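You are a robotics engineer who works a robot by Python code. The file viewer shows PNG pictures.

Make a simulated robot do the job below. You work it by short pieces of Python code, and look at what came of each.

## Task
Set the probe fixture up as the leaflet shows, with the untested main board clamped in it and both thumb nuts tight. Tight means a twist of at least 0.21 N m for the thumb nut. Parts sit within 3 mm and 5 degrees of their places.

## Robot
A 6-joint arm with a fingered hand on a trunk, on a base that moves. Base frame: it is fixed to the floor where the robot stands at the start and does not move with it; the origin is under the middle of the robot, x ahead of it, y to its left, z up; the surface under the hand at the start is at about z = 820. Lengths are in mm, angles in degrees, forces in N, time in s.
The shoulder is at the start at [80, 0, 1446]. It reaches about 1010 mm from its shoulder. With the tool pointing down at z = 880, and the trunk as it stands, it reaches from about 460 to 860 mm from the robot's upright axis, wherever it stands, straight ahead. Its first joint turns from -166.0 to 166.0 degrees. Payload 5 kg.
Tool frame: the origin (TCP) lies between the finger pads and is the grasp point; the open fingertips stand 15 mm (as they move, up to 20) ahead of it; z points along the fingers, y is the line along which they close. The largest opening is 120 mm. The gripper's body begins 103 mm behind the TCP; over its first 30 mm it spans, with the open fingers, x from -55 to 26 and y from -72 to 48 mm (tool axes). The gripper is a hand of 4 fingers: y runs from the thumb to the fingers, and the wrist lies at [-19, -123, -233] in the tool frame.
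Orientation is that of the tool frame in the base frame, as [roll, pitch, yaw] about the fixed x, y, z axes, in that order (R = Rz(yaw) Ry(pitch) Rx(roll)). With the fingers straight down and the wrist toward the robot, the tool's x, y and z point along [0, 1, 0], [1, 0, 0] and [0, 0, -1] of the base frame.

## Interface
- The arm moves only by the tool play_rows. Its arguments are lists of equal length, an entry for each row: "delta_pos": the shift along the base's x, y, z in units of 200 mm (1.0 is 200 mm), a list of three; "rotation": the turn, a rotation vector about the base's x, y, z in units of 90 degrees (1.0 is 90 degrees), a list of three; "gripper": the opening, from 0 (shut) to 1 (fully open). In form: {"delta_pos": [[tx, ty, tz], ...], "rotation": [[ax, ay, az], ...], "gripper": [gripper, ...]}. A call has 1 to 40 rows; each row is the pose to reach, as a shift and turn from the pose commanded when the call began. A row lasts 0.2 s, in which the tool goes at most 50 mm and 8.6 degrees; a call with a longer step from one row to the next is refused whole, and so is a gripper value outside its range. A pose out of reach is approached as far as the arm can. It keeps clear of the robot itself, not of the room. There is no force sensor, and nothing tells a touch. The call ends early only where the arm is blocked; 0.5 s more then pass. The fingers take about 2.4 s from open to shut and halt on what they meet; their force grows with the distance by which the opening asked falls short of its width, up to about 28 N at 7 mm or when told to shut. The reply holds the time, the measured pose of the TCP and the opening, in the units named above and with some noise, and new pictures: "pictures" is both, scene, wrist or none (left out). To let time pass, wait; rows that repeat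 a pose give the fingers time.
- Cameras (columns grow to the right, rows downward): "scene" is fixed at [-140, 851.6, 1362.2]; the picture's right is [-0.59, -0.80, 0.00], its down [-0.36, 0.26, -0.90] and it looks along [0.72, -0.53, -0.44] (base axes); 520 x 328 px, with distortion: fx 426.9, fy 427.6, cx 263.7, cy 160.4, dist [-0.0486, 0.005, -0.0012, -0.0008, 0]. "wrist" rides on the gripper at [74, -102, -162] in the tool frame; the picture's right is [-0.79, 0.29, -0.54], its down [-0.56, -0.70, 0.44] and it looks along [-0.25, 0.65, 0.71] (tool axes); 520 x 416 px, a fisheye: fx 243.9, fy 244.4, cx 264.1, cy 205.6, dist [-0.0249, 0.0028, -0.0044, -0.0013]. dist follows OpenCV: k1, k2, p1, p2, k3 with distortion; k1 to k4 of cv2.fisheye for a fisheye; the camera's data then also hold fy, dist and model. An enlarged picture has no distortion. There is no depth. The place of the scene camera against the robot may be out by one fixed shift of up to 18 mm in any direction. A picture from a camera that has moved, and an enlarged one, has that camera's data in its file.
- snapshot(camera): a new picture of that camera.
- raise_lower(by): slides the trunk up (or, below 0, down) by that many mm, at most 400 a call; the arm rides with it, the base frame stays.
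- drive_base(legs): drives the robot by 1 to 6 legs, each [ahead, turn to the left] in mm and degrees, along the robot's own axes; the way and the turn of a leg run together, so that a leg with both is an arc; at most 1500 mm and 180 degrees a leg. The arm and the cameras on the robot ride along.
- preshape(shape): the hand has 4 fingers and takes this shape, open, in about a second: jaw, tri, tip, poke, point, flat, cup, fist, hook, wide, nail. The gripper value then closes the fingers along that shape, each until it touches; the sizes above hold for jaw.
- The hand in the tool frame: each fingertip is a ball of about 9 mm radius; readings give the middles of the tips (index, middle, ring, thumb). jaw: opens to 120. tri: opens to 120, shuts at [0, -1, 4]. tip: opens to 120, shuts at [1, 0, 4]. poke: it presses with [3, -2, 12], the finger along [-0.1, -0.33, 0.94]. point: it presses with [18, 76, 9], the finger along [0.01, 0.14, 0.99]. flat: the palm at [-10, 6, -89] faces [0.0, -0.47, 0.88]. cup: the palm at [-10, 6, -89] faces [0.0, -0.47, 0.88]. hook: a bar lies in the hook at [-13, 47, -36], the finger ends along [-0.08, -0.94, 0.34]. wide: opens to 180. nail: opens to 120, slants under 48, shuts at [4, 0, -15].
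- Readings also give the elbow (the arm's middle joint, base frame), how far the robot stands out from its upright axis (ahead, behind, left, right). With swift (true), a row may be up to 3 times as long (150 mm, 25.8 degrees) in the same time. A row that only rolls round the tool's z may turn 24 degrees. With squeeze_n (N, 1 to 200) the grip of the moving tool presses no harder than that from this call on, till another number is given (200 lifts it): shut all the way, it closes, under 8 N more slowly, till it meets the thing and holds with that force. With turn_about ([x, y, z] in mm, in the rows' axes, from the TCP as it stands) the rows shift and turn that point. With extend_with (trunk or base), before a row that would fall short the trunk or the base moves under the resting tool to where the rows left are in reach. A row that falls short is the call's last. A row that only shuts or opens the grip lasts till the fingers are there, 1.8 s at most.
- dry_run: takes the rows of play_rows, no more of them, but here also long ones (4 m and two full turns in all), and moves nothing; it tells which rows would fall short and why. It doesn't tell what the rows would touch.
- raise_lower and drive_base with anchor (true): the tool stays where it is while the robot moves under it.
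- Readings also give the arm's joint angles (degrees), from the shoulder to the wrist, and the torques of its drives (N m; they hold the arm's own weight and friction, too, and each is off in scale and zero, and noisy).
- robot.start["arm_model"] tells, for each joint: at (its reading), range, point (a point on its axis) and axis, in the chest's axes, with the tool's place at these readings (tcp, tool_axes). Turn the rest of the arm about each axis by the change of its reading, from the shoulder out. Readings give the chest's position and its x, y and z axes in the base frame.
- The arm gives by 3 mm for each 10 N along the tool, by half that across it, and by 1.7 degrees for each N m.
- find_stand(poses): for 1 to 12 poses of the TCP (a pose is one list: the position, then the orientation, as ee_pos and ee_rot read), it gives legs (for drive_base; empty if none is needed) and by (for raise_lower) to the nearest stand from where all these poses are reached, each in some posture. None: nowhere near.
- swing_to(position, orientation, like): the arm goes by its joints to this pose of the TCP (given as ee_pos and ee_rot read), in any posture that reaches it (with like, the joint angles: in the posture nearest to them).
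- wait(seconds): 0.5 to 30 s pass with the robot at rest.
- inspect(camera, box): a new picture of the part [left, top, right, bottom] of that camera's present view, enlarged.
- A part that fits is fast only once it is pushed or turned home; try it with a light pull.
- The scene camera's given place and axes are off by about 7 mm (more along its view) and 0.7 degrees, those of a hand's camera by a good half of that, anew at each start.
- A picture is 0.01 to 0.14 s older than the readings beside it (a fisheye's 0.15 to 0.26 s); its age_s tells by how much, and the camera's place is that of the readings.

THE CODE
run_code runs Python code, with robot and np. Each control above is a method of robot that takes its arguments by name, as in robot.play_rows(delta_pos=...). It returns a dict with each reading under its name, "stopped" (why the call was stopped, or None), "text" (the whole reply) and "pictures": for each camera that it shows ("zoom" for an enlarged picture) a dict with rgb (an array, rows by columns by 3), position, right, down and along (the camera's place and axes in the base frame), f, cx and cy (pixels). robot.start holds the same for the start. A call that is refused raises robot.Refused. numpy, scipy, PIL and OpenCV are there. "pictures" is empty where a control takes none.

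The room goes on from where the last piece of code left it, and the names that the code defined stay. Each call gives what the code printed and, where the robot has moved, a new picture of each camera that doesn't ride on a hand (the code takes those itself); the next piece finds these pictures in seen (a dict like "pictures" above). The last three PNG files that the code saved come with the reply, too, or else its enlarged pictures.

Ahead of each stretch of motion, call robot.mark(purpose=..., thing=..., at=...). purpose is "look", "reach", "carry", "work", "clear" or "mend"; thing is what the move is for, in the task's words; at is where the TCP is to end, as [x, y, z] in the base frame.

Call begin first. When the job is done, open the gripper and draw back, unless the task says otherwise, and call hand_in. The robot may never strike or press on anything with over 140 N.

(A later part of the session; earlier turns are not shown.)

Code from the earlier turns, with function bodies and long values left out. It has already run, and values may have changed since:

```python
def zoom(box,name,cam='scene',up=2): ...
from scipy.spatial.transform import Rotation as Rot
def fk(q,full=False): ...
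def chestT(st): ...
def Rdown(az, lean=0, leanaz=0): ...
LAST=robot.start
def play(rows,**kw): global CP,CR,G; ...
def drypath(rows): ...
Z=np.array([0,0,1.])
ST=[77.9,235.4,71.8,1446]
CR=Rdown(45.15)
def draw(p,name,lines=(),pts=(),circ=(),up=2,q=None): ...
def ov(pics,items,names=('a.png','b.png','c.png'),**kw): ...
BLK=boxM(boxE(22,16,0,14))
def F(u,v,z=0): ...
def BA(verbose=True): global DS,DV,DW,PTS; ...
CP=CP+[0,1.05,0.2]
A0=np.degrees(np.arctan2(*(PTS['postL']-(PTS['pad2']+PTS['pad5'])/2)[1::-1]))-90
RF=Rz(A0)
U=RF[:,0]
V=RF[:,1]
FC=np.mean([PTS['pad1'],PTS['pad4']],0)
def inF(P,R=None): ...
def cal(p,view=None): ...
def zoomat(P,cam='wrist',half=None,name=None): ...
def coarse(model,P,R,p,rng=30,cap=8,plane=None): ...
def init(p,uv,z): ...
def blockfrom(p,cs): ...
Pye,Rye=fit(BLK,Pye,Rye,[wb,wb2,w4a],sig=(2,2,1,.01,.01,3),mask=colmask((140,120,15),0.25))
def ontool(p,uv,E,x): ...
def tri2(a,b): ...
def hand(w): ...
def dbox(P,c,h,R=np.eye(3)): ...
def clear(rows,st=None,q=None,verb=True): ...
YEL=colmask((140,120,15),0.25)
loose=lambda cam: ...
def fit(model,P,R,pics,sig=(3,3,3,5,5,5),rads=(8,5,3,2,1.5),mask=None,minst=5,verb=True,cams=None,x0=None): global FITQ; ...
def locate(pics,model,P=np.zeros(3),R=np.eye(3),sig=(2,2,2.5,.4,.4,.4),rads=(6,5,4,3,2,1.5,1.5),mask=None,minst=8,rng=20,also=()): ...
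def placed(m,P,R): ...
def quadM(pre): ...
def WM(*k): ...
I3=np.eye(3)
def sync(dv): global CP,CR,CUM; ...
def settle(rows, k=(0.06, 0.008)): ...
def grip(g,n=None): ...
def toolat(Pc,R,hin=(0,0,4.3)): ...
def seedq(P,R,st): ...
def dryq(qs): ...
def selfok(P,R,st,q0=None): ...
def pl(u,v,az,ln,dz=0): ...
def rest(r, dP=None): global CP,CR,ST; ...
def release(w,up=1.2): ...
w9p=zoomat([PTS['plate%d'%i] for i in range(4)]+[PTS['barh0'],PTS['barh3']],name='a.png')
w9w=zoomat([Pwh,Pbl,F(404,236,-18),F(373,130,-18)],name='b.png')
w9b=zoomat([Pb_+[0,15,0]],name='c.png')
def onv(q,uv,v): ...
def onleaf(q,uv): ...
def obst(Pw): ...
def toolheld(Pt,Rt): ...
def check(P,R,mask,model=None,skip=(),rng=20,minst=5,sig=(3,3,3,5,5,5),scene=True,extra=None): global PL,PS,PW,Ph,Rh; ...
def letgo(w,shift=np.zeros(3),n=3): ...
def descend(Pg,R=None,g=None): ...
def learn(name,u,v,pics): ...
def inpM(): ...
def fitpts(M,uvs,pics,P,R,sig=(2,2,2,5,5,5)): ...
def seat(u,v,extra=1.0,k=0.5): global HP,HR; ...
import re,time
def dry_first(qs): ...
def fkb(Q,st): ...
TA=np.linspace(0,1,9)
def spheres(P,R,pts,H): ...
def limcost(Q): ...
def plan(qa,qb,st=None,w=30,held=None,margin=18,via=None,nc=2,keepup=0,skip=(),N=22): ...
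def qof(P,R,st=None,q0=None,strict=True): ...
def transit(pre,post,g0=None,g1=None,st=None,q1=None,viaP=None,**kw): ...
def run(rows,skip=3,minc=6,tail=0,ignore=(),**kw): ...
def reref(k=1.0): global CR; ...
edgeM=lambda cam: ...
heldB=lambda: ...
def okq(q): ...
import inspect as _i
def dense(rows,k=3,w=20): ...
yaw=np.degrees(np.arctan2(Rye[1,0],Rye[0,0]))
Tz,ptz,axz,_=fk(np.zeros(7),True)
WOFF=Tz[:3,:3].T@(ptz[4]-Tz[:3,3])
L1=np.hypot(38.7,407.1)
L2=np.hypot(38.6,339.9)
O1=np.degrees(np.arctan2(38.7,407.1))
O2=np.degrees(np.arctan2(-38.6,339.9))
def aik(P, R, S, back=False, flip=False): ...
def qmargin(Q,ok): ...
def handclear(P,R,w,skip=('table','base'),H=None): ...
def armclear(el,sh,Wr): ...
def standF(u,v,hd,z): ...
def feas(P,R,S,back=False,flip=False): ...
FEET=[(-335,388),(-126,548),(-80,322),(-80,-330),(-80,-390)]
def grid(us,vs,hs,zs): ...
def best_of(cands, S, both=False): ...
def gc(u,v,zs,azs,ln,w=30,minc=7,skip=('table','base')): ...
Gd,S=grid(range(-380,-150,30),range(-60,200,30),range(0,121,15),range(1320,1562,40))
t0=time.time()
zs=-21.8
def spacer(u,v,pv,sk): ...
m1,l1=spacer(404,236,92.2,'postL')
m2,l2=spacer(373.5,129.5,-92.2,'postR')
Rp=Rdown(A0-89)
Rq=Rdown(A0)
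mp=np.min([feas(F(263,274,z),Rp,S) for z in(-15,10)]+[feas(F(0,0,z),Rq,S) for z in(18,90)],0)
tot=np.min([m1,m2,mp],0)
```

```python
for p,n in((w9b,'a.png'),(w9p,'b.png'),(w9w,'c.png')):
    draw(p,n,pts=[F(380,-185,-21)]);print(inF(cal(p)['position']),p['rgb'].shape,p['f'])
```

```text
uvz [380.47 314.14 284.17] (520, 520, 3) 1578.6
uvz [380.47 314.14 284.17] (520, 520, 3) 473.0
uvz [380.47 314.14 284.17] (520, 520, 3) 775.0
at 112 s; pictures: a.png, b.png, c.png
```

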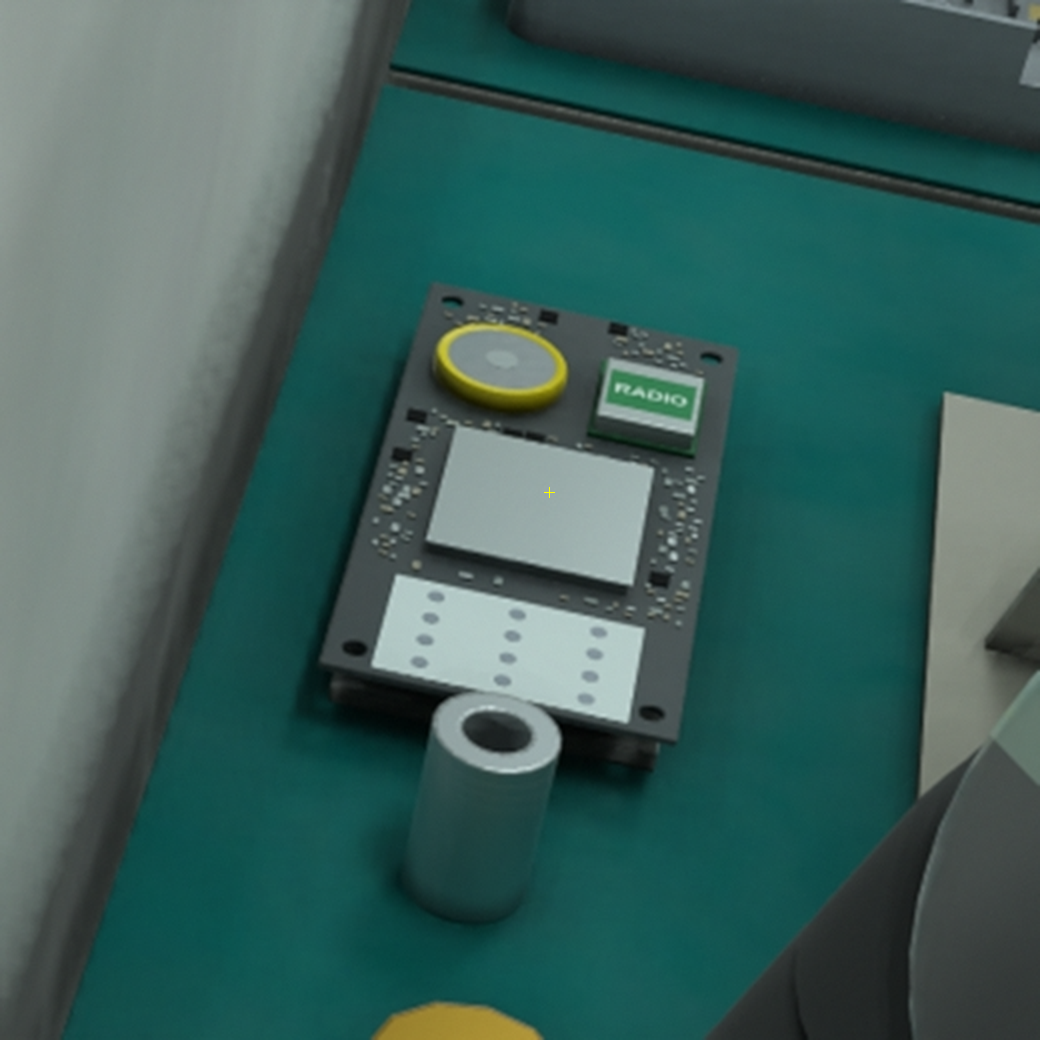

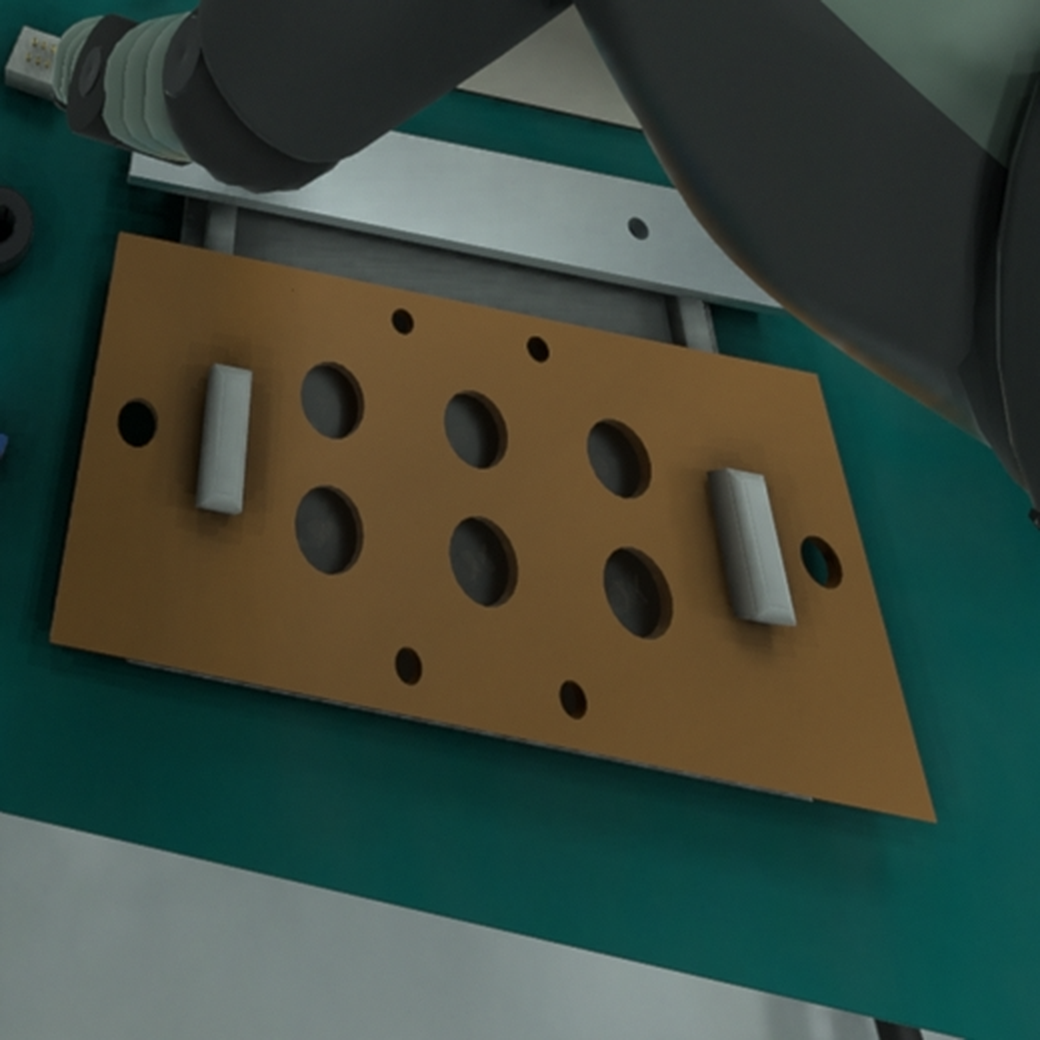

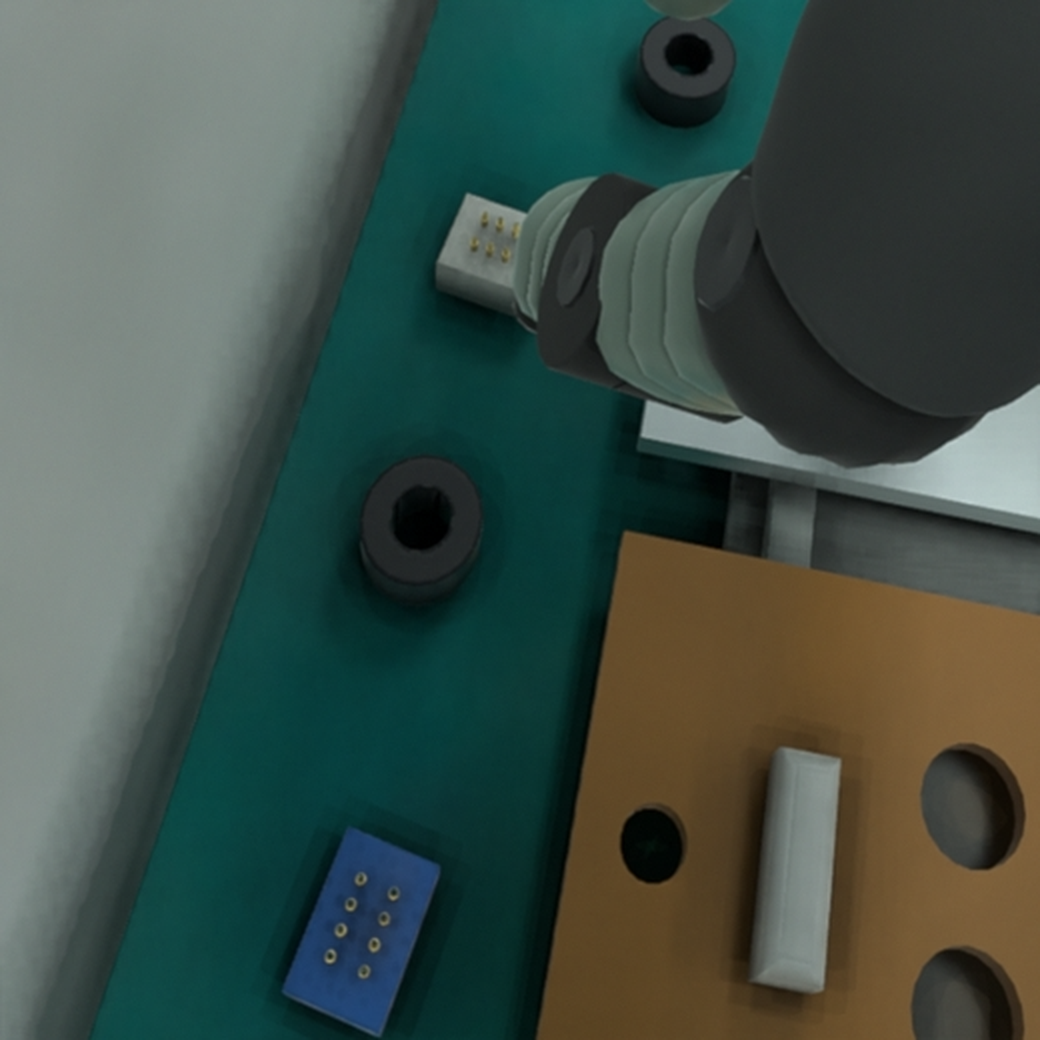

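```python
Gd,S=grid(range(-350,-150,20),range(-120,140,20),range(0,106,15),(1440,1480,1520,1555));print(len(Gd))
m1,l1=spacer(404,236,92.2,'postL');m2,l2=spacer(373.5,129.5,-92.2,'postR')
mp=np.min([feas(F(263,274,z),Rp,S) for z in(-15,10)]+[feas(F(0,0,z),Rq,S) for z in(18,90)],0)
my=[]
for ln in (4,7,10):
    Rg=Rdown(yaw-90,ln,yaw);Pg=toolat(Pye+11.7*Z,Rg,(0.5,-0.8,4.3));P3,R3=pl(-14,0,-90,ln)
    my.append(np.min([feas(P,R,S) for P,R in((Pg,Rg),(Pg+40*Z,Rg),(P3,R3),(P3+40*Z,R3))],0))
my=np.max(my,0)
def anyg(u,v,z,w=36):
    c=sum([gc(u,v,[z,z+40],range(-180,180,10),ln,w=w) for ln in(-24,-16,-8,0,8,16,24)],[]);m,i=best_of(c,S);return m,[c[k][0] for k in i],c
mn1,ln1,cn1=anyg(383.5,54,-21.5);mn2,ln2,cn2=anyg(374,-27,-21.5);ms2,ls2,cs2=anyg(380,-86,-8,28)
print([c[0] for c in cn1]);print([c[0] for c in cn2]);print([c[0] for c in cs2])
tot=np.min([m1,m2,mp,my],0)
for i in np.argsort(-tot)[:12]: print(Gd[i],np.round([tot[i],my[i],m1[i],m2[i],mp[i]],1),l1[i],l2[i],'n1',mn1[i].round(),ln1[i],'n2',mn2[i].round(),ln2[i],'s2',ms2[i].round(),ls2[i])
print('rear');t2=np.min([mn1,mn2,ms2],0)
for i in np.argsort(-t2)[:8]: print(Gd[i],np.round([tot[i],my[i],m1[i],m2[i],mp[i]],1),'n1',mn1[i].round(),ln1[i],'n2',mn2[i].round(),ln2[i],'s2',ms2[i].round(),ls2[i])
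```

```text
1316
[(110, -24), (120, -24), (100, -16), (110, -16), (100, -8)]
[(120, -24), (130, -24), (-60, -8), (100, -8), (90, 0)]
[(110, -24), (120, -24), (110, -16), (-60, -8), (100, -8)]
[-270.    0.   75. 1520.] [ 5.4  5.4 14.1 11.1  7.6] ((-68, 16), 0) ((-76, 8), -60) n1 -99.0 (110, -24) n2 -18.0 (-60, -8) s2 -12.0 (-60, -8)
[-310.   40.   75. 1480.] [ 5.1  5.1 11.9  9.8  5.6] ((-68, 12), 15) ((-76, 8), -60) n1 -99.0 (110, -24) n2 -18.0 (-60, -8) s2 -12.0 (-60, -8)
[-310.   20.   75. 1480.] [ 3.9  3.9 13.5 12.1 10. ] ((-68, 16), 15) ((-76, 8), -60) n1 -99.0 (110, -24) n2 -18.0 (-60, -8) s2 -12.0 (-60, -8)
[-310.    0.   75. 1480.] [ 2.8  2.8 11.4 11.3 11.2] ((-76, 24), 0) ((-76, 8), -60) n1 -99.0 (110, -24) n2 -18.0 (-60, -8) s2 -13.0 (-60, -8)
[-250.    0.   75. 1520.] [ 2.8  4.1 12.6  9.   2.8] ((-76, 24), -30) ((-76, 8), -60) n1 -99.0 (110, -24) n2 -19.0 (-60, -8) s2 -14.0 (-60, -8)
[-290.   20.   75. 1480.] [ 2.6  2.6 12.5 10.6  6.5] ((-68, 12), 30) ((-76, 8), -60) n1 -99.0 (110, -24) n2 -19.0 (-60, -8) s2 -15.0 (-60, -8)
[-350.   40.   75. 1440.] [ 2.6  2.6 12.3 12.  11.5] ((-68, 16), 15) ((-76, 8), -60) n1 -99.0 (110, -24) n2 -99.0 (120, -24) s2 -99.0 (110, -24)
[-270.   20.   75. 1520.] [ 2.3  6.7 13.6  7.6  2.3] ((-76, 24), -30) ((-76, 8), -60) n1 -99.0 (110, -24) n2 -18.0 (-60, -8) s2 -12.0 (-60, -8)
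[-290.   40.   75. 1520.] [ 2.   9.2 14.4  6.6  2. ] ((-76, 24), -30) ((-76, 8), -60) n1 -99.0 (110, -24) n2 -16.0 (-60, -8) s2 -12.0 (-60, -8)
[-290.   40.   75. 1480.] [ 2.   3.9 10.6  6.6  2. ] ((-68, 8), 15) ((-76, 8), -60) n1 -99.0 (110, -24) n2 -19.0 (-60, -8) s2 -15.0 (-60, -8)
[-350.   20.   75. 1440.] [ 1.5  1.5  6.9 10.9 10.4] ((-76, 24), 15) ((-76, 8), -60) n1 -99.0 (110, -24) n2 -16.0 (-60, -8) s2 -99.0 (110, -24)
[-290.    0.   75. 1480.] [ 1.4  1.4 14.1  9.6  9.7] ((-68, 12), 30) ((-76, 8), -60) n1 -99.0 (110, -24) n2 -19.0 (-60, -8) s2 -15.0 (-60, -8)
rear
[-250.  -40.    0. 1555.] [-99.   -1.7 -99.   13.6 -99. ] n1 -3.0 (100, -8) n2 -4.0 (100, -8) s2 -5.0 (100, -8)
[-230.   20.    0. 1555.] [-49.5 -49.5  16.1  17.  -49.5] n1 -7.0 (100, -8) n2 2.0 (90, 0) s2 -3.0 (100, -8)
[-230.  -20.   15. 1555.] [-49.5 -49.5  17.4  14.9 -49.5] n1 -7.0 (100, -8) n2 0.0 (90, 0) s2 -3.0 (100, -8)
[-230.    0.    0. 1555.] [-49.5   0.2  17.4  16.1 -49.5] n1 -8.0 (100, -8) n2 -1.0 (90, 0) s2 -3.0 (100, -8)
[-210.    0.   30. 1555.] [-49.5 -49.5  18.3   7.8  10.2] n1 -8.0 (100, -8) n2 1.0 (90, 0) s2 -3.0 (100, -8)
[-230.  -20.    0. 1555.] [-49.5  -1.2  17.6  15.3 -49.5] n1 -8.0 (100, -8) n2 -3.0 (90, 0) s2 -5.0 (100, -8)
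[-270.  -40.   15. 1520.] [-49.5 -49.5  14.6  16.3 -49.5] n1 -8.0 (100, -8) n2 1.0 (90, 0) s2 -6.0 (100, -8)
[-190.    0.   45. 1555.] [-49.5 -49.5  16.8   6.2 -49.5] n1 -9.0 (100, -8) n2 1.0 (90, 0) s2 -3.0 (100, -8)
at 112 s; pictures: none, as the robot has not moved
```

```python
Gd=np.array([(-339.1+a*np.cos(np.radians(74)),6.4+a*np.sin(np.radians(74)),74.08+dh,z) for a in(0,25,45) for dh in (0,) for z in(1416,1435,1455,1475)]);S=np.c_[FC[:2]+Gd[:,:1]*U[:2]+Gd[:,1:2]*V[:2],Gd[:,2]+A0,Gd[:,3]]
m1,l1=spacer(404,236,92.2,'postL');m2,l2=spacer(373.5,129.5,-92.2,'postR')
mp=np.min([feas(F(263,274,z),Rp,S) for z in(-15,10)]+[feas(F(0,0,z),Rq,S) for z in(18,90)],0)
my=[]
for ln in (4,7,10):
    Rg=Rdown(yaw-90,ln,yaw);Pg=toolat(Pye+11.7*Z,Rg,(0.5,-0.8,4.3));P3,R3=pl(-14,0,-90,ln)
    my.append(np.min([feas(P,R,S) for P,R in((Pg,Rg),(Pg+25*Z,Rg),(P3,R3),(P3+40*Z,R3))],0))
my=np.max(my,0)
for i in range(len(S)): print(Gd[i].round(),np.round([my[i],m1[i],m2[i],mp[i]],1),l1[i],l2[i])
```

```text
[-339.    6.   74. 1416.] [-1.2 11.5  5.9  5.2] ((-76, 24), 15) ((-84, 12), -45)
[-339.    6.   74. 1435.] [ 1.2 14.3  8.3  7.7] ((-76, 24), 15) ((-84, 12), -45)
[-339.    6.   74. 1455.] [  3.8 -99.   10.8  10.4] ((-68, 8), 30) ((-76, 8), -60)
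[-339.    6.   74. 1475.] [  6.4 -99.   13.1 -99. ] ((-68, 8), 30) ((-84, 16), -60)
[-332.   30.   74. 1416.] [-0.4 10.   6.8  6. ] ((-76, 20), 15) ((-76, 8), -45)
[-332.   30.   74. 1435.] [ 2.  12.6  8.8  8.4] ((-76, 20), 15) ((-76, 8), -60)
[-332.   30.   74. 1455.] [ 4.6 14.2 11.4 11.1] ((-68, 16), 15) ((-76, 8), -60)
[-332.   30.   74. 1475.] [  7.1 -99.   12.7  11.9] ((-68, 8), 30) ((-76, 8), -60)
[-327.   50.   74. 1416.] [0.4 9.4 7.1 6. ] ((-68, 16), 15) ((-76, 8), -60)
[-327.   50.   74. 1435.] [ 2.8 10.6  9.5  7.2] ((-68, 16), 15) ((-76, 8), -60)
[-327.   50.   74. 1455.] [ 5.4 12.8 11.   7.2] ((-68, 12), 15) ((-76, 8), -60)
[-327.   50.   74. 1475.] [ 7.9 12.9 11.   7.2] ((-68, 16), 0) ((-76, 8), -60)
at 112 s; pictures: none, as the robot has not moved
```

```python
robot.mark(purpose='clear',thing='blue block',at=[float(x) for x in CP+26*Z])
grip(22/120)
r=robot.raise_lower(by=26);rest(r,26*Z)
Rg=Rdown(yaw-90,9,yaw);Pg=toolat(Pye+11.7*Z,Rg,(0.5,-0.8,4.3))
Ra=Rdown(yaw-88,11,yaw);Pa=Pg+42*Z+3*V
rows=settle(transit([],[(Pa,Ra,22/120,30),(Pg+14*Z,Rg,22/120,20)],22/120,22/120,viaP=[(F(-14,10,115),Rdown(A0-60,20,A0+30)),(F(70,190,120),Rdown(A0-70,22,A0+20))],N=30,margin=16))
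t=drypath(rows);print(len(rows),t);b=clear(dense(rows))
for P,R,g in rows[::2]: print(inF(P,R@Rdown(A0).T@RF))
```

```text
t 113.2 stop None pos [393.9, 304.0, 868.0] err [-2.05 -0.   -1.84] rerr [-0.14 -0.42 -0.09] w 22.5
  q [54.0, -17.3, 0.0, 126.6, -41.6, -108.9, 103.6] tq [-1.92, 4.45, 0.79, 8.77, -0.49, 0.08, -0.01] chest [76.7, 235.2, 1414.8] tips [[1.8, 18.8, 4.8], [-11.3, -3.7, -69.3], [-32.8, -4.6, -77.8], [0.0, -17.2, 2.6]]
t 114.3 stop None pos [394.3, 302.1, 893.1] err [-1.65 -1.9  -2.74] rerr [-0.14 -0.52  0.11] w 22.3
  q [54.0, -17.3, 0.0, 126.5, -41.6, -108.7, 103.7] tq [-1.8, 5.95, 0.86, 10.33, -1.34, -0.02, 0.08] chest [78.5, 235.5, 1441.5] tips [[1.0, 19.5, 4.9], [-10.2, -3.2, -59.7], [-33.0, -8.2, -66.6], [0.5, -21.8, 4.2]]
ST [  78.5  235.5   79.9 1441.5]
plan cost 80.5 lim 4.2 len 248.0 {'postL': 7.7, 'blocks': 18.5, 'blue': 15.5}
11 every row is in reach
clear {'leaf': (10.6, 29, 4), 'postL': (5.5, 3, 21), 'rack': (20.7, 32, 54), 'table': (16.3, 32, 15), 'plate': (27.4, 27, 15), 'bar': (25.4, 29, 15), 'blocks': (17.0, 0, 0), 'sleeve1': (20.6, 12, 0), 'blue': (14.5, 0, 15)} ikerr 0.0001 qend [  43.   10.    0.   91.  -38. -112.  115.] J6 min -113.0
uvz [-4.62 33.97 52.36] rot [ 10.79  -9.36 -92.64]
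uvz [57.67 64.97 51.25] rot [ 12.58  -9.16 -89.39]
uvz [ 97.2  130.69  30.27] rot [ 11.7   -9.79 -87.83]
uvz [120.49 192.04  19.6 ] rot [  8.22  -8.75 -89.62]
uvz [121.85 193.13  -2.58] rot [  7.01  -7.23 -91.49]
uvz [121.85 193.08  -3.05] rot [  6.99  -7.2  -91.52]
at 114 s; pictures: scene
```

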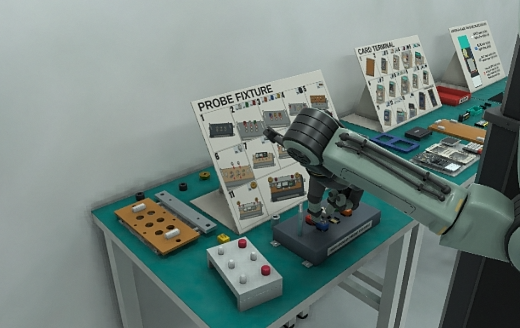

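```python
pre=[(CP+14*U-14*V+10*Z,Rdown(A0-86,16,A0+4),20/120,25)]
rows=settle(transit(pre,[(Pa,Ra,22/120,30),(Pg+14*Z,Rg,22/120,20)],20/120,22/120,viaP=[(F(55,35,60),Rdown(A0-85,16,A0+5)),(F(100,140,45),Rdown(A0-85,14,A0+5))],N=30,margin=19))
t=drypath(rows);print(len(rows),t);D=dense(rows);b=clear(D)[0]
print([handclear(P,R,g*120)['postL'] for P,R,g in D[:20]])
if 'every' in t and min(v[0] for v in b.values())>6:
    robot.mark(purpose='reach',thing='yellow block',at=[float(x) for x in Pg]);play(rows)
    PS=zoomat([Pye+8*Z],'scene');PW=zoomat([Pye+8*Z]);PL=zoom([0,0,520,416],'c.png','wrist');cal(PL)
    ov([PS,PW],[(BLK,Pye,Rye)]);ov([PL],[(WM('rack','plate','yellow'),np.zeros(3),I3)],names=['c.png'])
```

```text
plan cost 69.1 lim 4.1 len 232.0 {'leaf': 19.7, 'postL': 15.3}
11 every row is in reach
clear {'leaf': (10.6, 29, 4), 'postL': (7.1, 0, 22), 'base': (28.7, 0, 15), 'rack': (20.7, 32, 54), 'table': (16.3, 32, 15), 'plate': (27.4, 27, 15), 'bar': (25.4, 29, 15), 'blocks': (15.7, 1, 0), 'sleeve1': (25.8, 13, 0), 'blue': (12.5, 0, 15)} ikerr 0.0001 qend [  43.   10.    0.   91.  -38. -112.  115.] J6 min -113.0
[7.1, 8.0, 9.2, 8.1, 9.4, 12.7, 11.3, 15.5, 23.7, 26.2, 19.7, 18.3, 20.3, 26.4, 32.8, 35.0, 39.9, 47.2, 55.5, 64.9]
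t 116.7 stop None pos [514.6, 466.7, 848.3] err [-2.39 -2.34 -3.44] rerr [-0.06 -0.51 -0.03] w 21.4
  q [42.6, 9.9, 0.0, 91.5, -38.4, -111.8, 115.0] tq [-1.41, 16.79, 0.57, 10.14, -1.19, -0.27, 0.07] chest [78.7, 235.5, 1441.6] tips [[1.0, 19.5, 4.9], [-11.6, -4.0, -56.6], [-33.0, -7.5, -66.2], [0.0, -20.8, 3.9]]
at 117 s; pictures: scene, a.png, b.png, c.png
```

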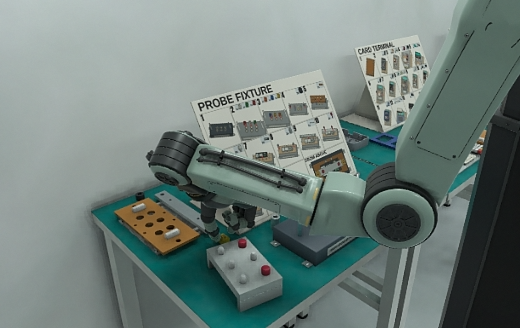

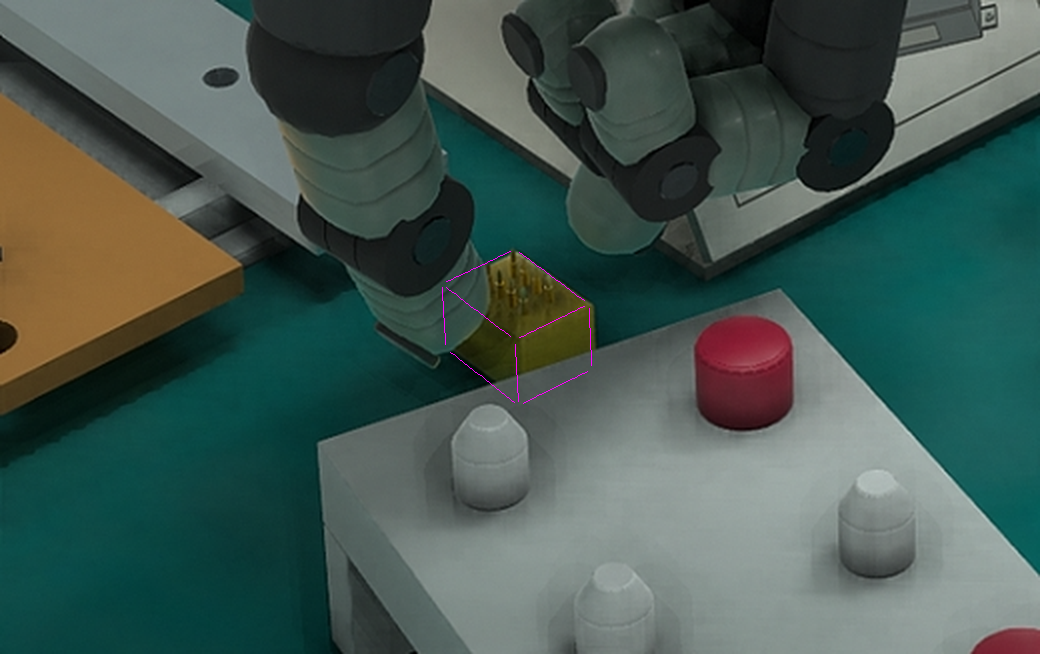

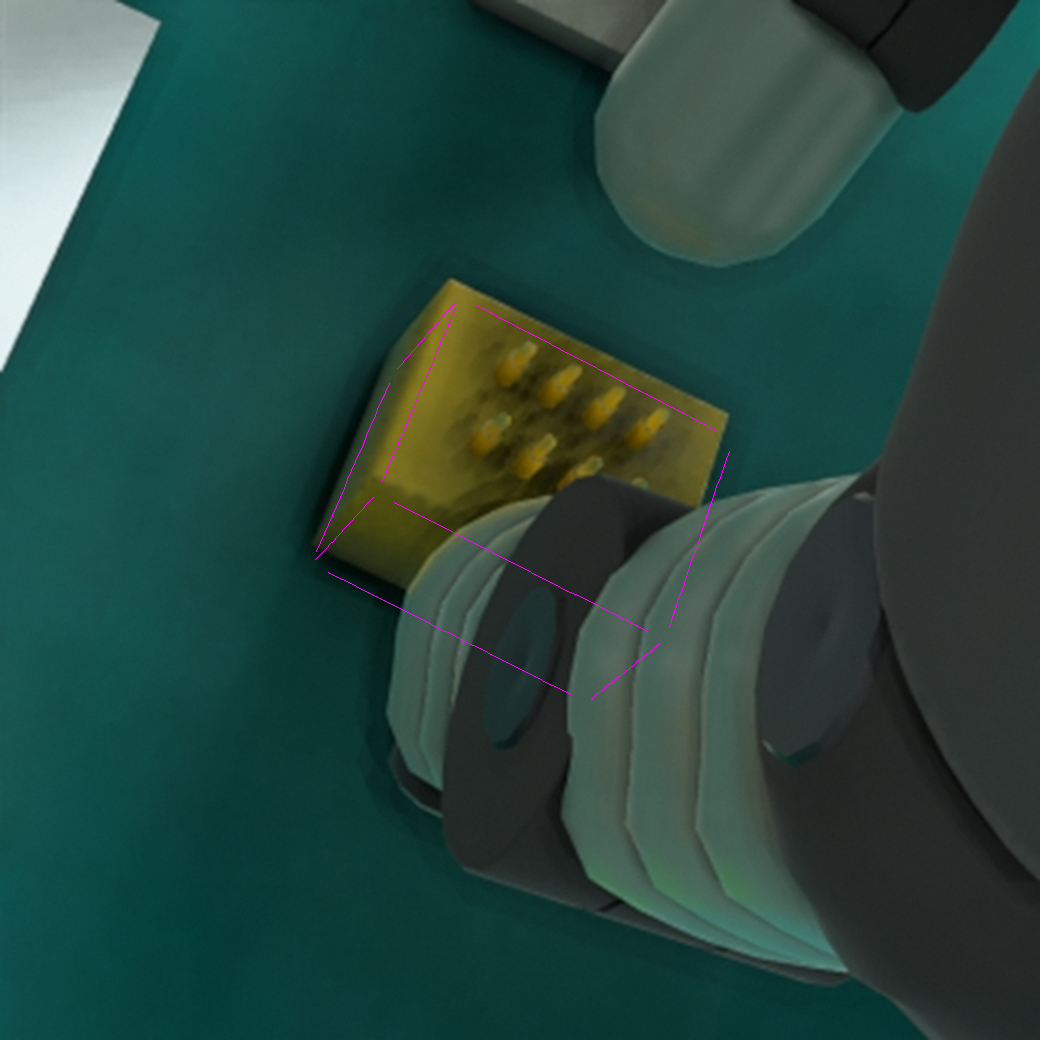

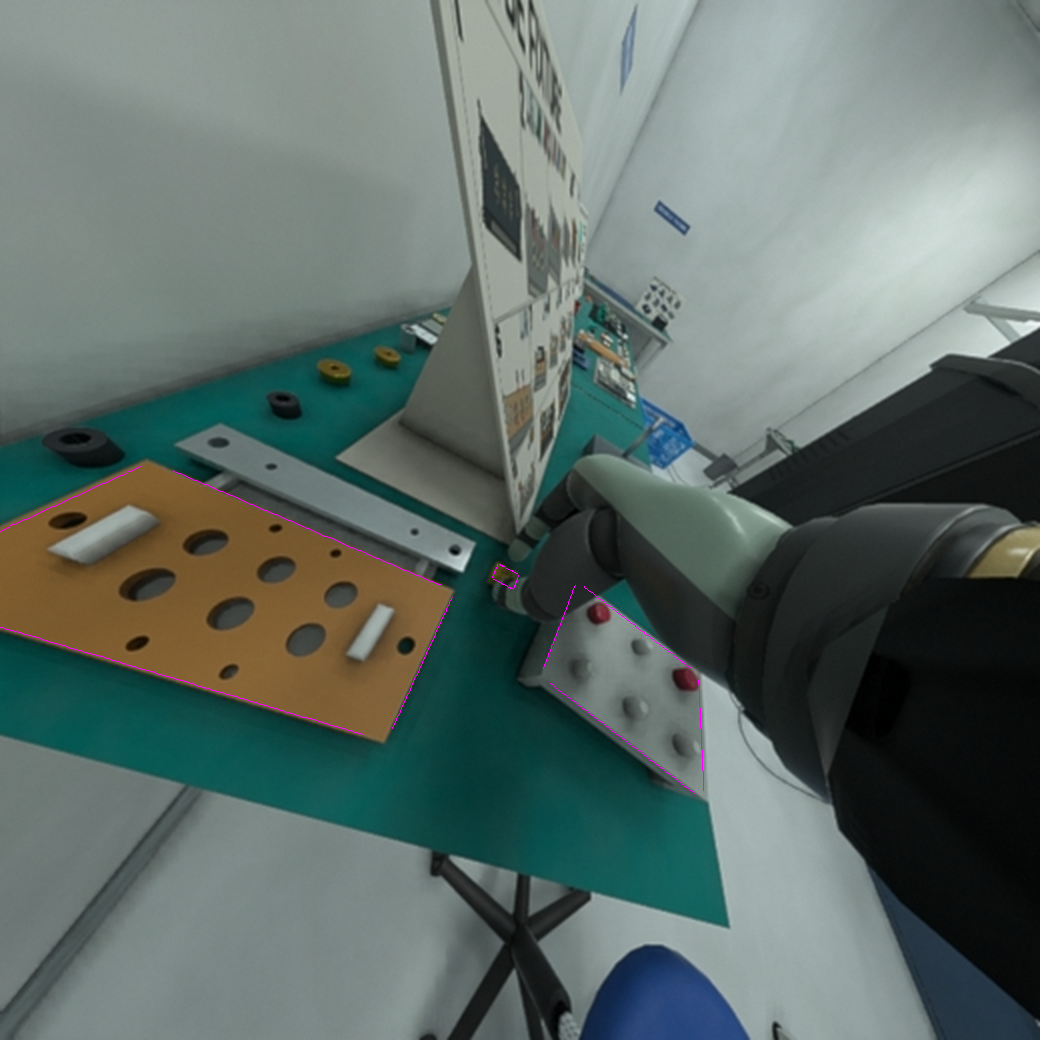

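```python
YP=zoomat([PTS['plate%d'%i] for i in(2,3)]+[F(263,230,-15),F(263,320,-15)]);YP2=zoomat([PTS['plate%d'%i] for i in(0,1)]+[F(263,230,-15),F(263,320,-15)])
YR=zoomat([PTS['rack%d'%i] for i in range(4)]);YB=zoomat([PTS['barh0'],PTS['barh3'],F(150,180,-13),F(375,215,-13)]);YK=zoomat([F(404,236,-25),F(373,129,-25),F(383,54,-25)])
dv=locate([YP,YP2,YR],WM('rack','plate'),rng=12,also=[PW,PL,YB,YK])
Ph,Rh=fit(BLK,Pye,Rye,[PW,PS],mask=YEL,sig=(2,2,.5,.1,.1,3),x0=np.r_[coarse(BLK,Pye,Rye,PW,rng=15,plane=True)-Pye,0,0,0]);print(inF(Ph,Rh))
ov([PW],[(BLK,Ph,Rh)]);ov([YR,YP],[(WM('rack','plate'),np.zeros(3),I3)],names=['b.png','c.png'])
```

```text
tool true-cmd [-1.38 -0.42 -2.63 -0.08 -0.26 -0.07] sd [0.13 0.07 0.22 0.16 0.06 0.03] n [140, 403, 193] inl 1.00
fit d [ 0.04 -0.4  -0.34  0.    0.    1.41] sd [0.07 0.18 0.28 0.1  0.1  0.49] n [60, 49] inl 0.96
uvz [123.04 193.44 -33.27] rot [ 0.    0.   -0.32]
at 117 s; pictures: a.png, b.png, c.png
```

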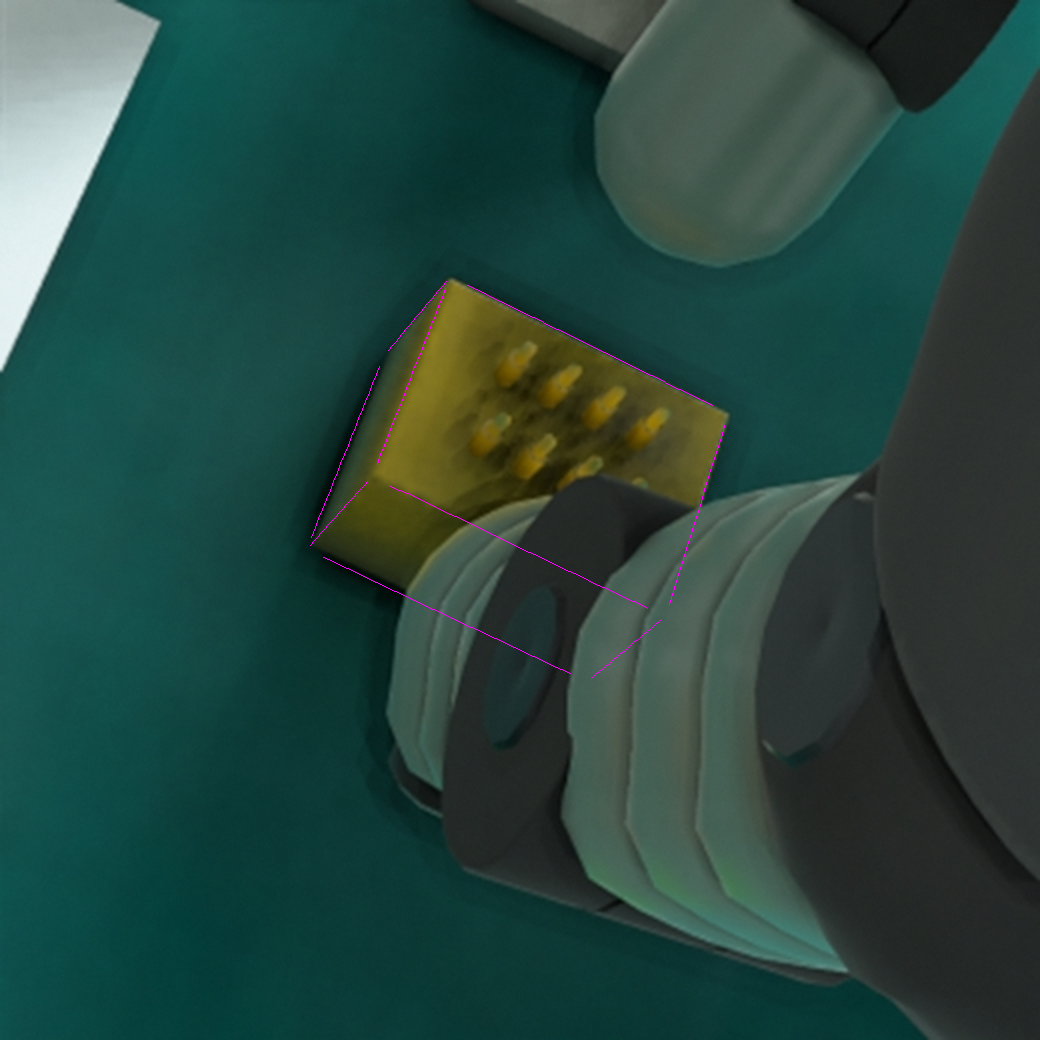

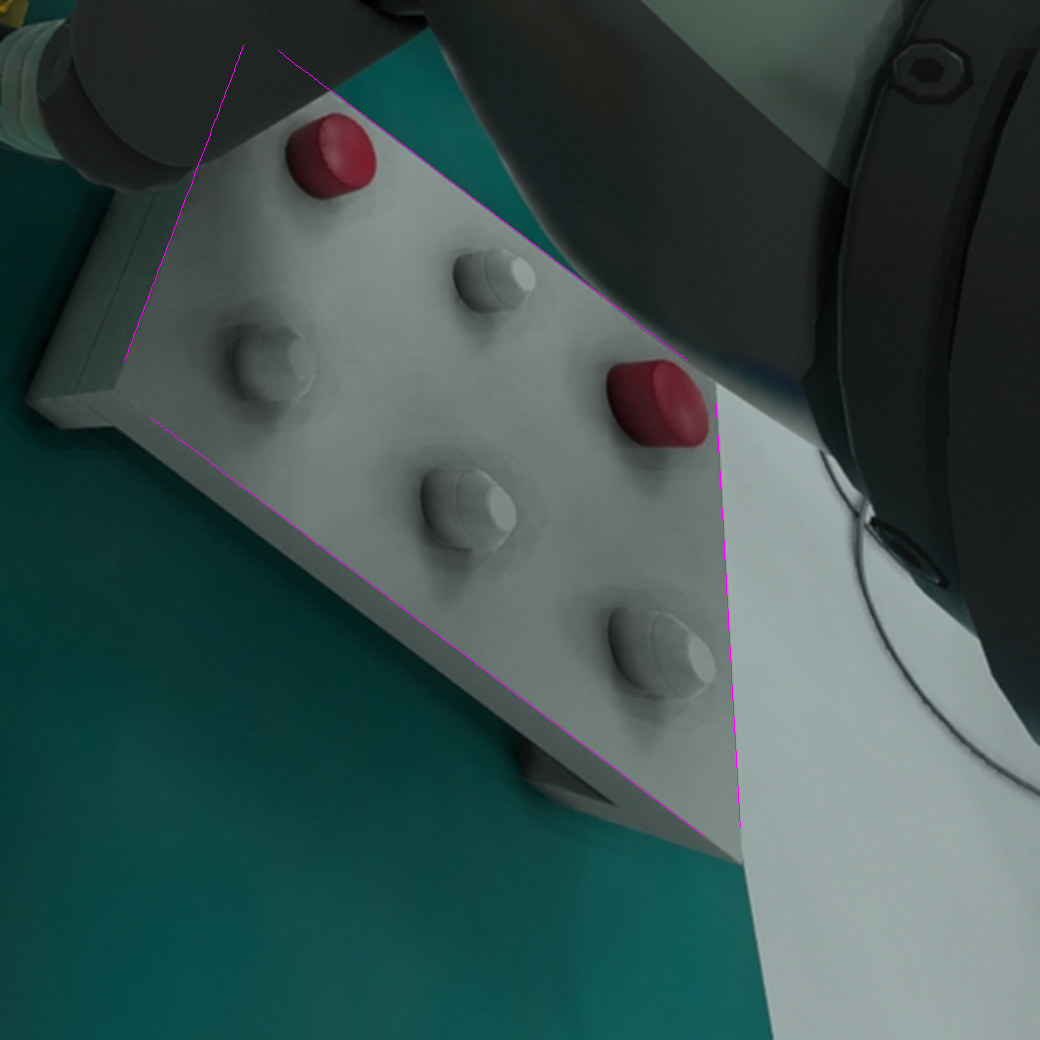

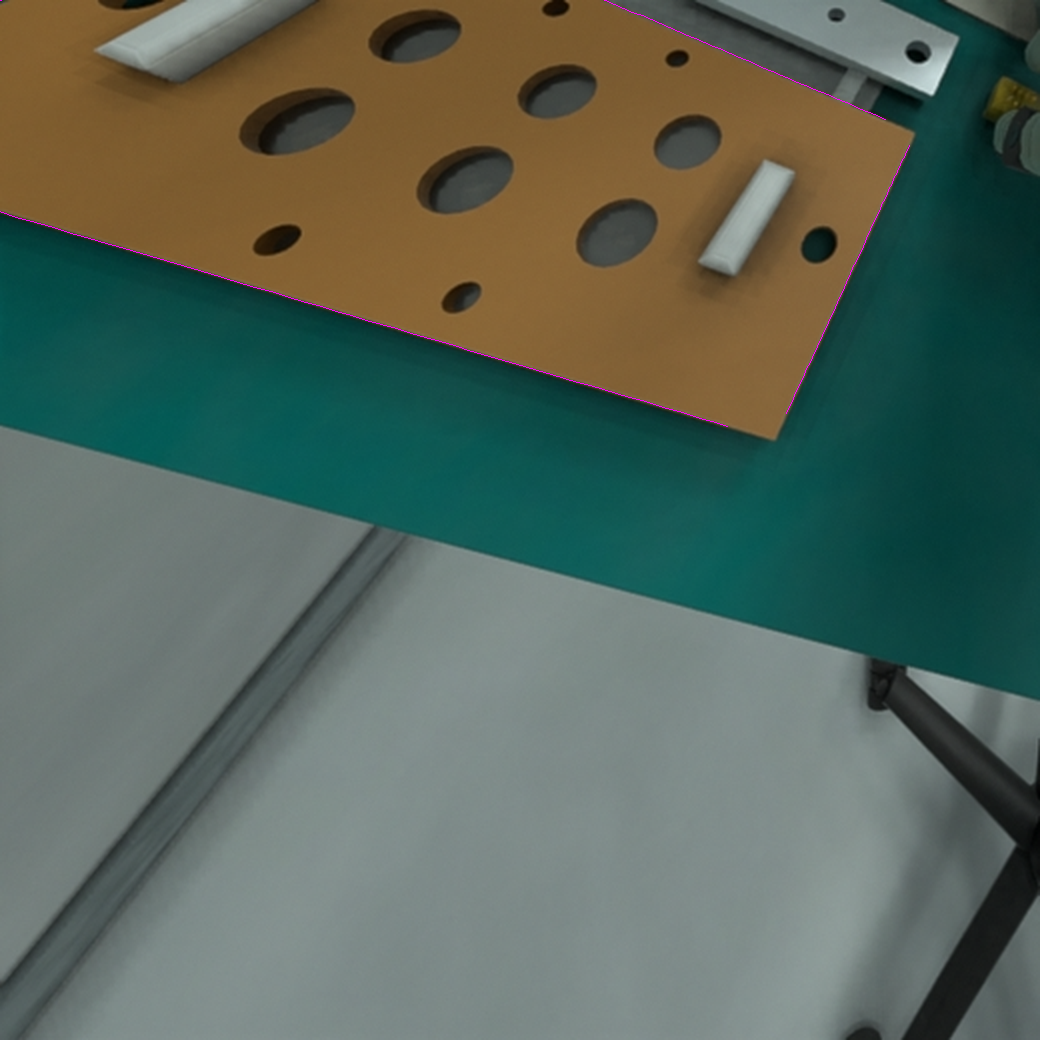

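```python
sync(dv);Pye,Rye=Ph.copy(),Rh.copy();yaw=np.degrees(np.arctan2(Rye[1,0],Rye[0,0]))
Rg=Rdown(yaw-90-1.5,9,yaw);Pg=toolat(Pye+11.7*Z,Rg,(1.0,0.2,4.3))
print(handclear(Pg,Rg,22),drypath([(Pg,Rg,0)]))
descend(Pg,Rg,22/120);grip(0,10)
HP=CR.T@(Pye-CP);HR=CR.T@Rye
P3,R3=toolheld(F(-14,0,6),RF)
pre=[(CP+14*Z,CR,0,10)]
rows=settle(transit(pre,[(P3+24*Z,R3,0,25),(P3,R3,0,12)],0,0,held=heldB(),viaP=[(F(95,140,60),Rdown(A0-85,14,A0+5)),(F(45,10,80),Rdown(A0-85,14,A0+5))],N=30,margin=19,keepup=0.01))
t=drypath(rows);print(len(rows),t);D=dense(rows,w=14);b=clear(D)[0]
for P,R,g in rows: print(inF(P+R@HP,R@HR))
```

```text
{'leaf': 5.5, 'wall': 245.7, 'leafsup': 89.9, 'postL': 74.6, 'postR': 240.4, 'rack': 7.9, 'leaf2': 746.4, 'plate': 25.7, 'bar': 25.4, 'blocks': 105.6, 'stop': 202.7, 'stop2': 59.6, 'orange': 189.8, 'sleeve1': 61.6, 'blue': 120.5} every row is in reach
t 117.9 stop None pos [516.4, 467.9, 836.6] err [-0.06 -1.68 -0.72] rerr [ 0.17 -0.19  0.02] w 21.4
  q [42.8, 10.0, 0.0, 89.6, -37.5, -110.4, 116.0] tq [-1.74, 17.21, 0.76, 9.72, -1.21, -0.32, 0.16] chest [78.5, 235.2, 1441.6] tips [[1.0, 19.5, 4.9], [-11.6, -4.0, -56.6], [-33.0, -7.5, -66.2], [0.0, -20.8, 3.9]]
t 119.2 stop None pos [516.3, 467.8, 836.6] err [-0.16 -1.78 -0.72] rerr [ 0.17 -0.19  0.02] w 13.7
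  q [42.8, 10.0, 0.0, 89.6, -37.5, -110.4, 116.0] tq [-1.9, 17.5, 0.76, 9.73, -1.22, -0.36, 0.13] chest [78.4, 235.3, 1441.6] tips [[2.5, 14.5, 4.2], [-11.2, -3.8, -63.5], [-33.6, -8.1, -71.6], [0.5, -14.0, 2.5]]
plan cost 76.6 lim 0.1 len 263.0 {'leaf': 12.9, 'postL': 18.8, 'rack': 21.9, 'table': 10.0, 'blocks': 11.4, 'blue': 19.9}
13 every row is in reach
clear {'leaf': (8.7, 0, 4), 'postL': (18.1, 14, 54), 'base': (7.9, 35, 15), 'rack': (9.1, 0, 54), 'table': (3.4, 0, 15), 'plate': (27.2, 0, 17), 'bar': (25.5, 2, 15), 'blocks': (7.6, 31, 15), 'orange': (3.1, 38, 2), 'sleeve1': (28.6, 12, 0), 'blue': (3.3, 34, 16)} ikerr 0.0001 qend [  65.  -17.    0.  124.  -39. -103.   94.] J6 min -112.0
uvz [123.04 193.44 -28.79] rot [ 0.    0.   -0.32]
uvz [119.71 187.86 -17.56] rot [ 0.    0.   -0.32]
uvz [106.67 160.51   0.85] rot [ 0.18 -1.29  2.18]
uvz [ 91.97 125.84  20.37] rot [ 0.62 -1.56  3.16]
uvz [74.71 90.76 36.79] rot [ 0.98 -1.45  3.38]
uvz [52.47 56.42 47.63] rot [ 1.13 -1.14  3.01]
uvz [24.07 25.57 48.1 ] rot [ 0.89 -0.66  1.96]
uvz [-4.5   5.   35.76] rot [ 0.19 -0.1   0.34]
uvz [-14.     0.    22.71] rot [-0. -0.  0.]
uvz [-14.     0.    11.37] rot [-0. -0.  0.]
uvz [-14.     0.     6.32] rot [-0. -0.  0.]
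uvz [-14.     0.     6.04] rot [-0. -0.  0.]
uvz [-14.   0.   6.] rot [-0. -0.  0.]
at 119 s; pictures: scene
```

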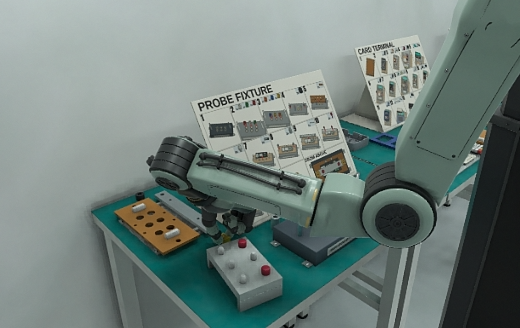

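```python
P3,R3=toolheld(F(-14,0,12),RF)
rows=settle(transit(pre,[(P3+20*Z,R3,0,25),(P3,R3,0,12)],0,0,held=heldB(),viaP=[(F(95,140,60),Rdown(A0-85,14,A0+5)),(F(45,10,80),Rdown(A0-85,14,A0+5))],N=30,margin=19,keepup=0.01))
t=drypath(rows);print(len(rows),t)
if 'every' in t:
    robot.mark(purpose='carry',thing='yellow block',at=[float(x) for x in P3-12*Z]);play(rows)
    dv=check(F(-14,0,12),RF,YEL,skip=(0,1,2,3,5),extra=inpM())
```

```text
plan cost 75.7 lim 0.1 len 262.0 {'leaf': 12.9, 'postL': 18.8, 'rack': 21.8, 'table': 10.0, 'blocks': 12.6, 'blue': 21.3}
13 every row is in reach
t 122.2 stop None pos [399.4, 261.9, 882.7] err [-0.43 -1.29  0.12] rerr [ 0.09 -0.3   0.39] w 13.8
  q [64.7, -17.4, 0.0, 125.7, -39.0, -103.4, 92.6] tq [-1.32, 5.17, 0.71, 10.44, -1.16, 0.25, 0.08] chest [78.5, 235.3, 1441.6] tips [[2.5, 14.5, 4.2], [-10.4, -2.8, -68.7], [-32.9, -5.5, -77.6], [0.5, -14.0, 2.5]]
tool true-cmd [ 1.38 -0.12  0.57  0.03 -0.1   0.27] sd [0.08 0.17 0.37 0.19 0.2  0.08] n [416, 218] inl 0.84
by hand pose uvz [-12.61  -0.25  12.57] rot [ 0.02 -0.1   0.27]
fit d [-0.33 -1.05  1.11  1.78  0.36  1.9 ] sd [0.13 0.27 0.19 1.15 0.61 0.38] n [54, 77] inl 0.92
seen uvz [-13.04  -1.26  13.68] rot [1.83 0.07 2.17]
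at 122 s; pictures: scene, a.png, b.png, c.png
```

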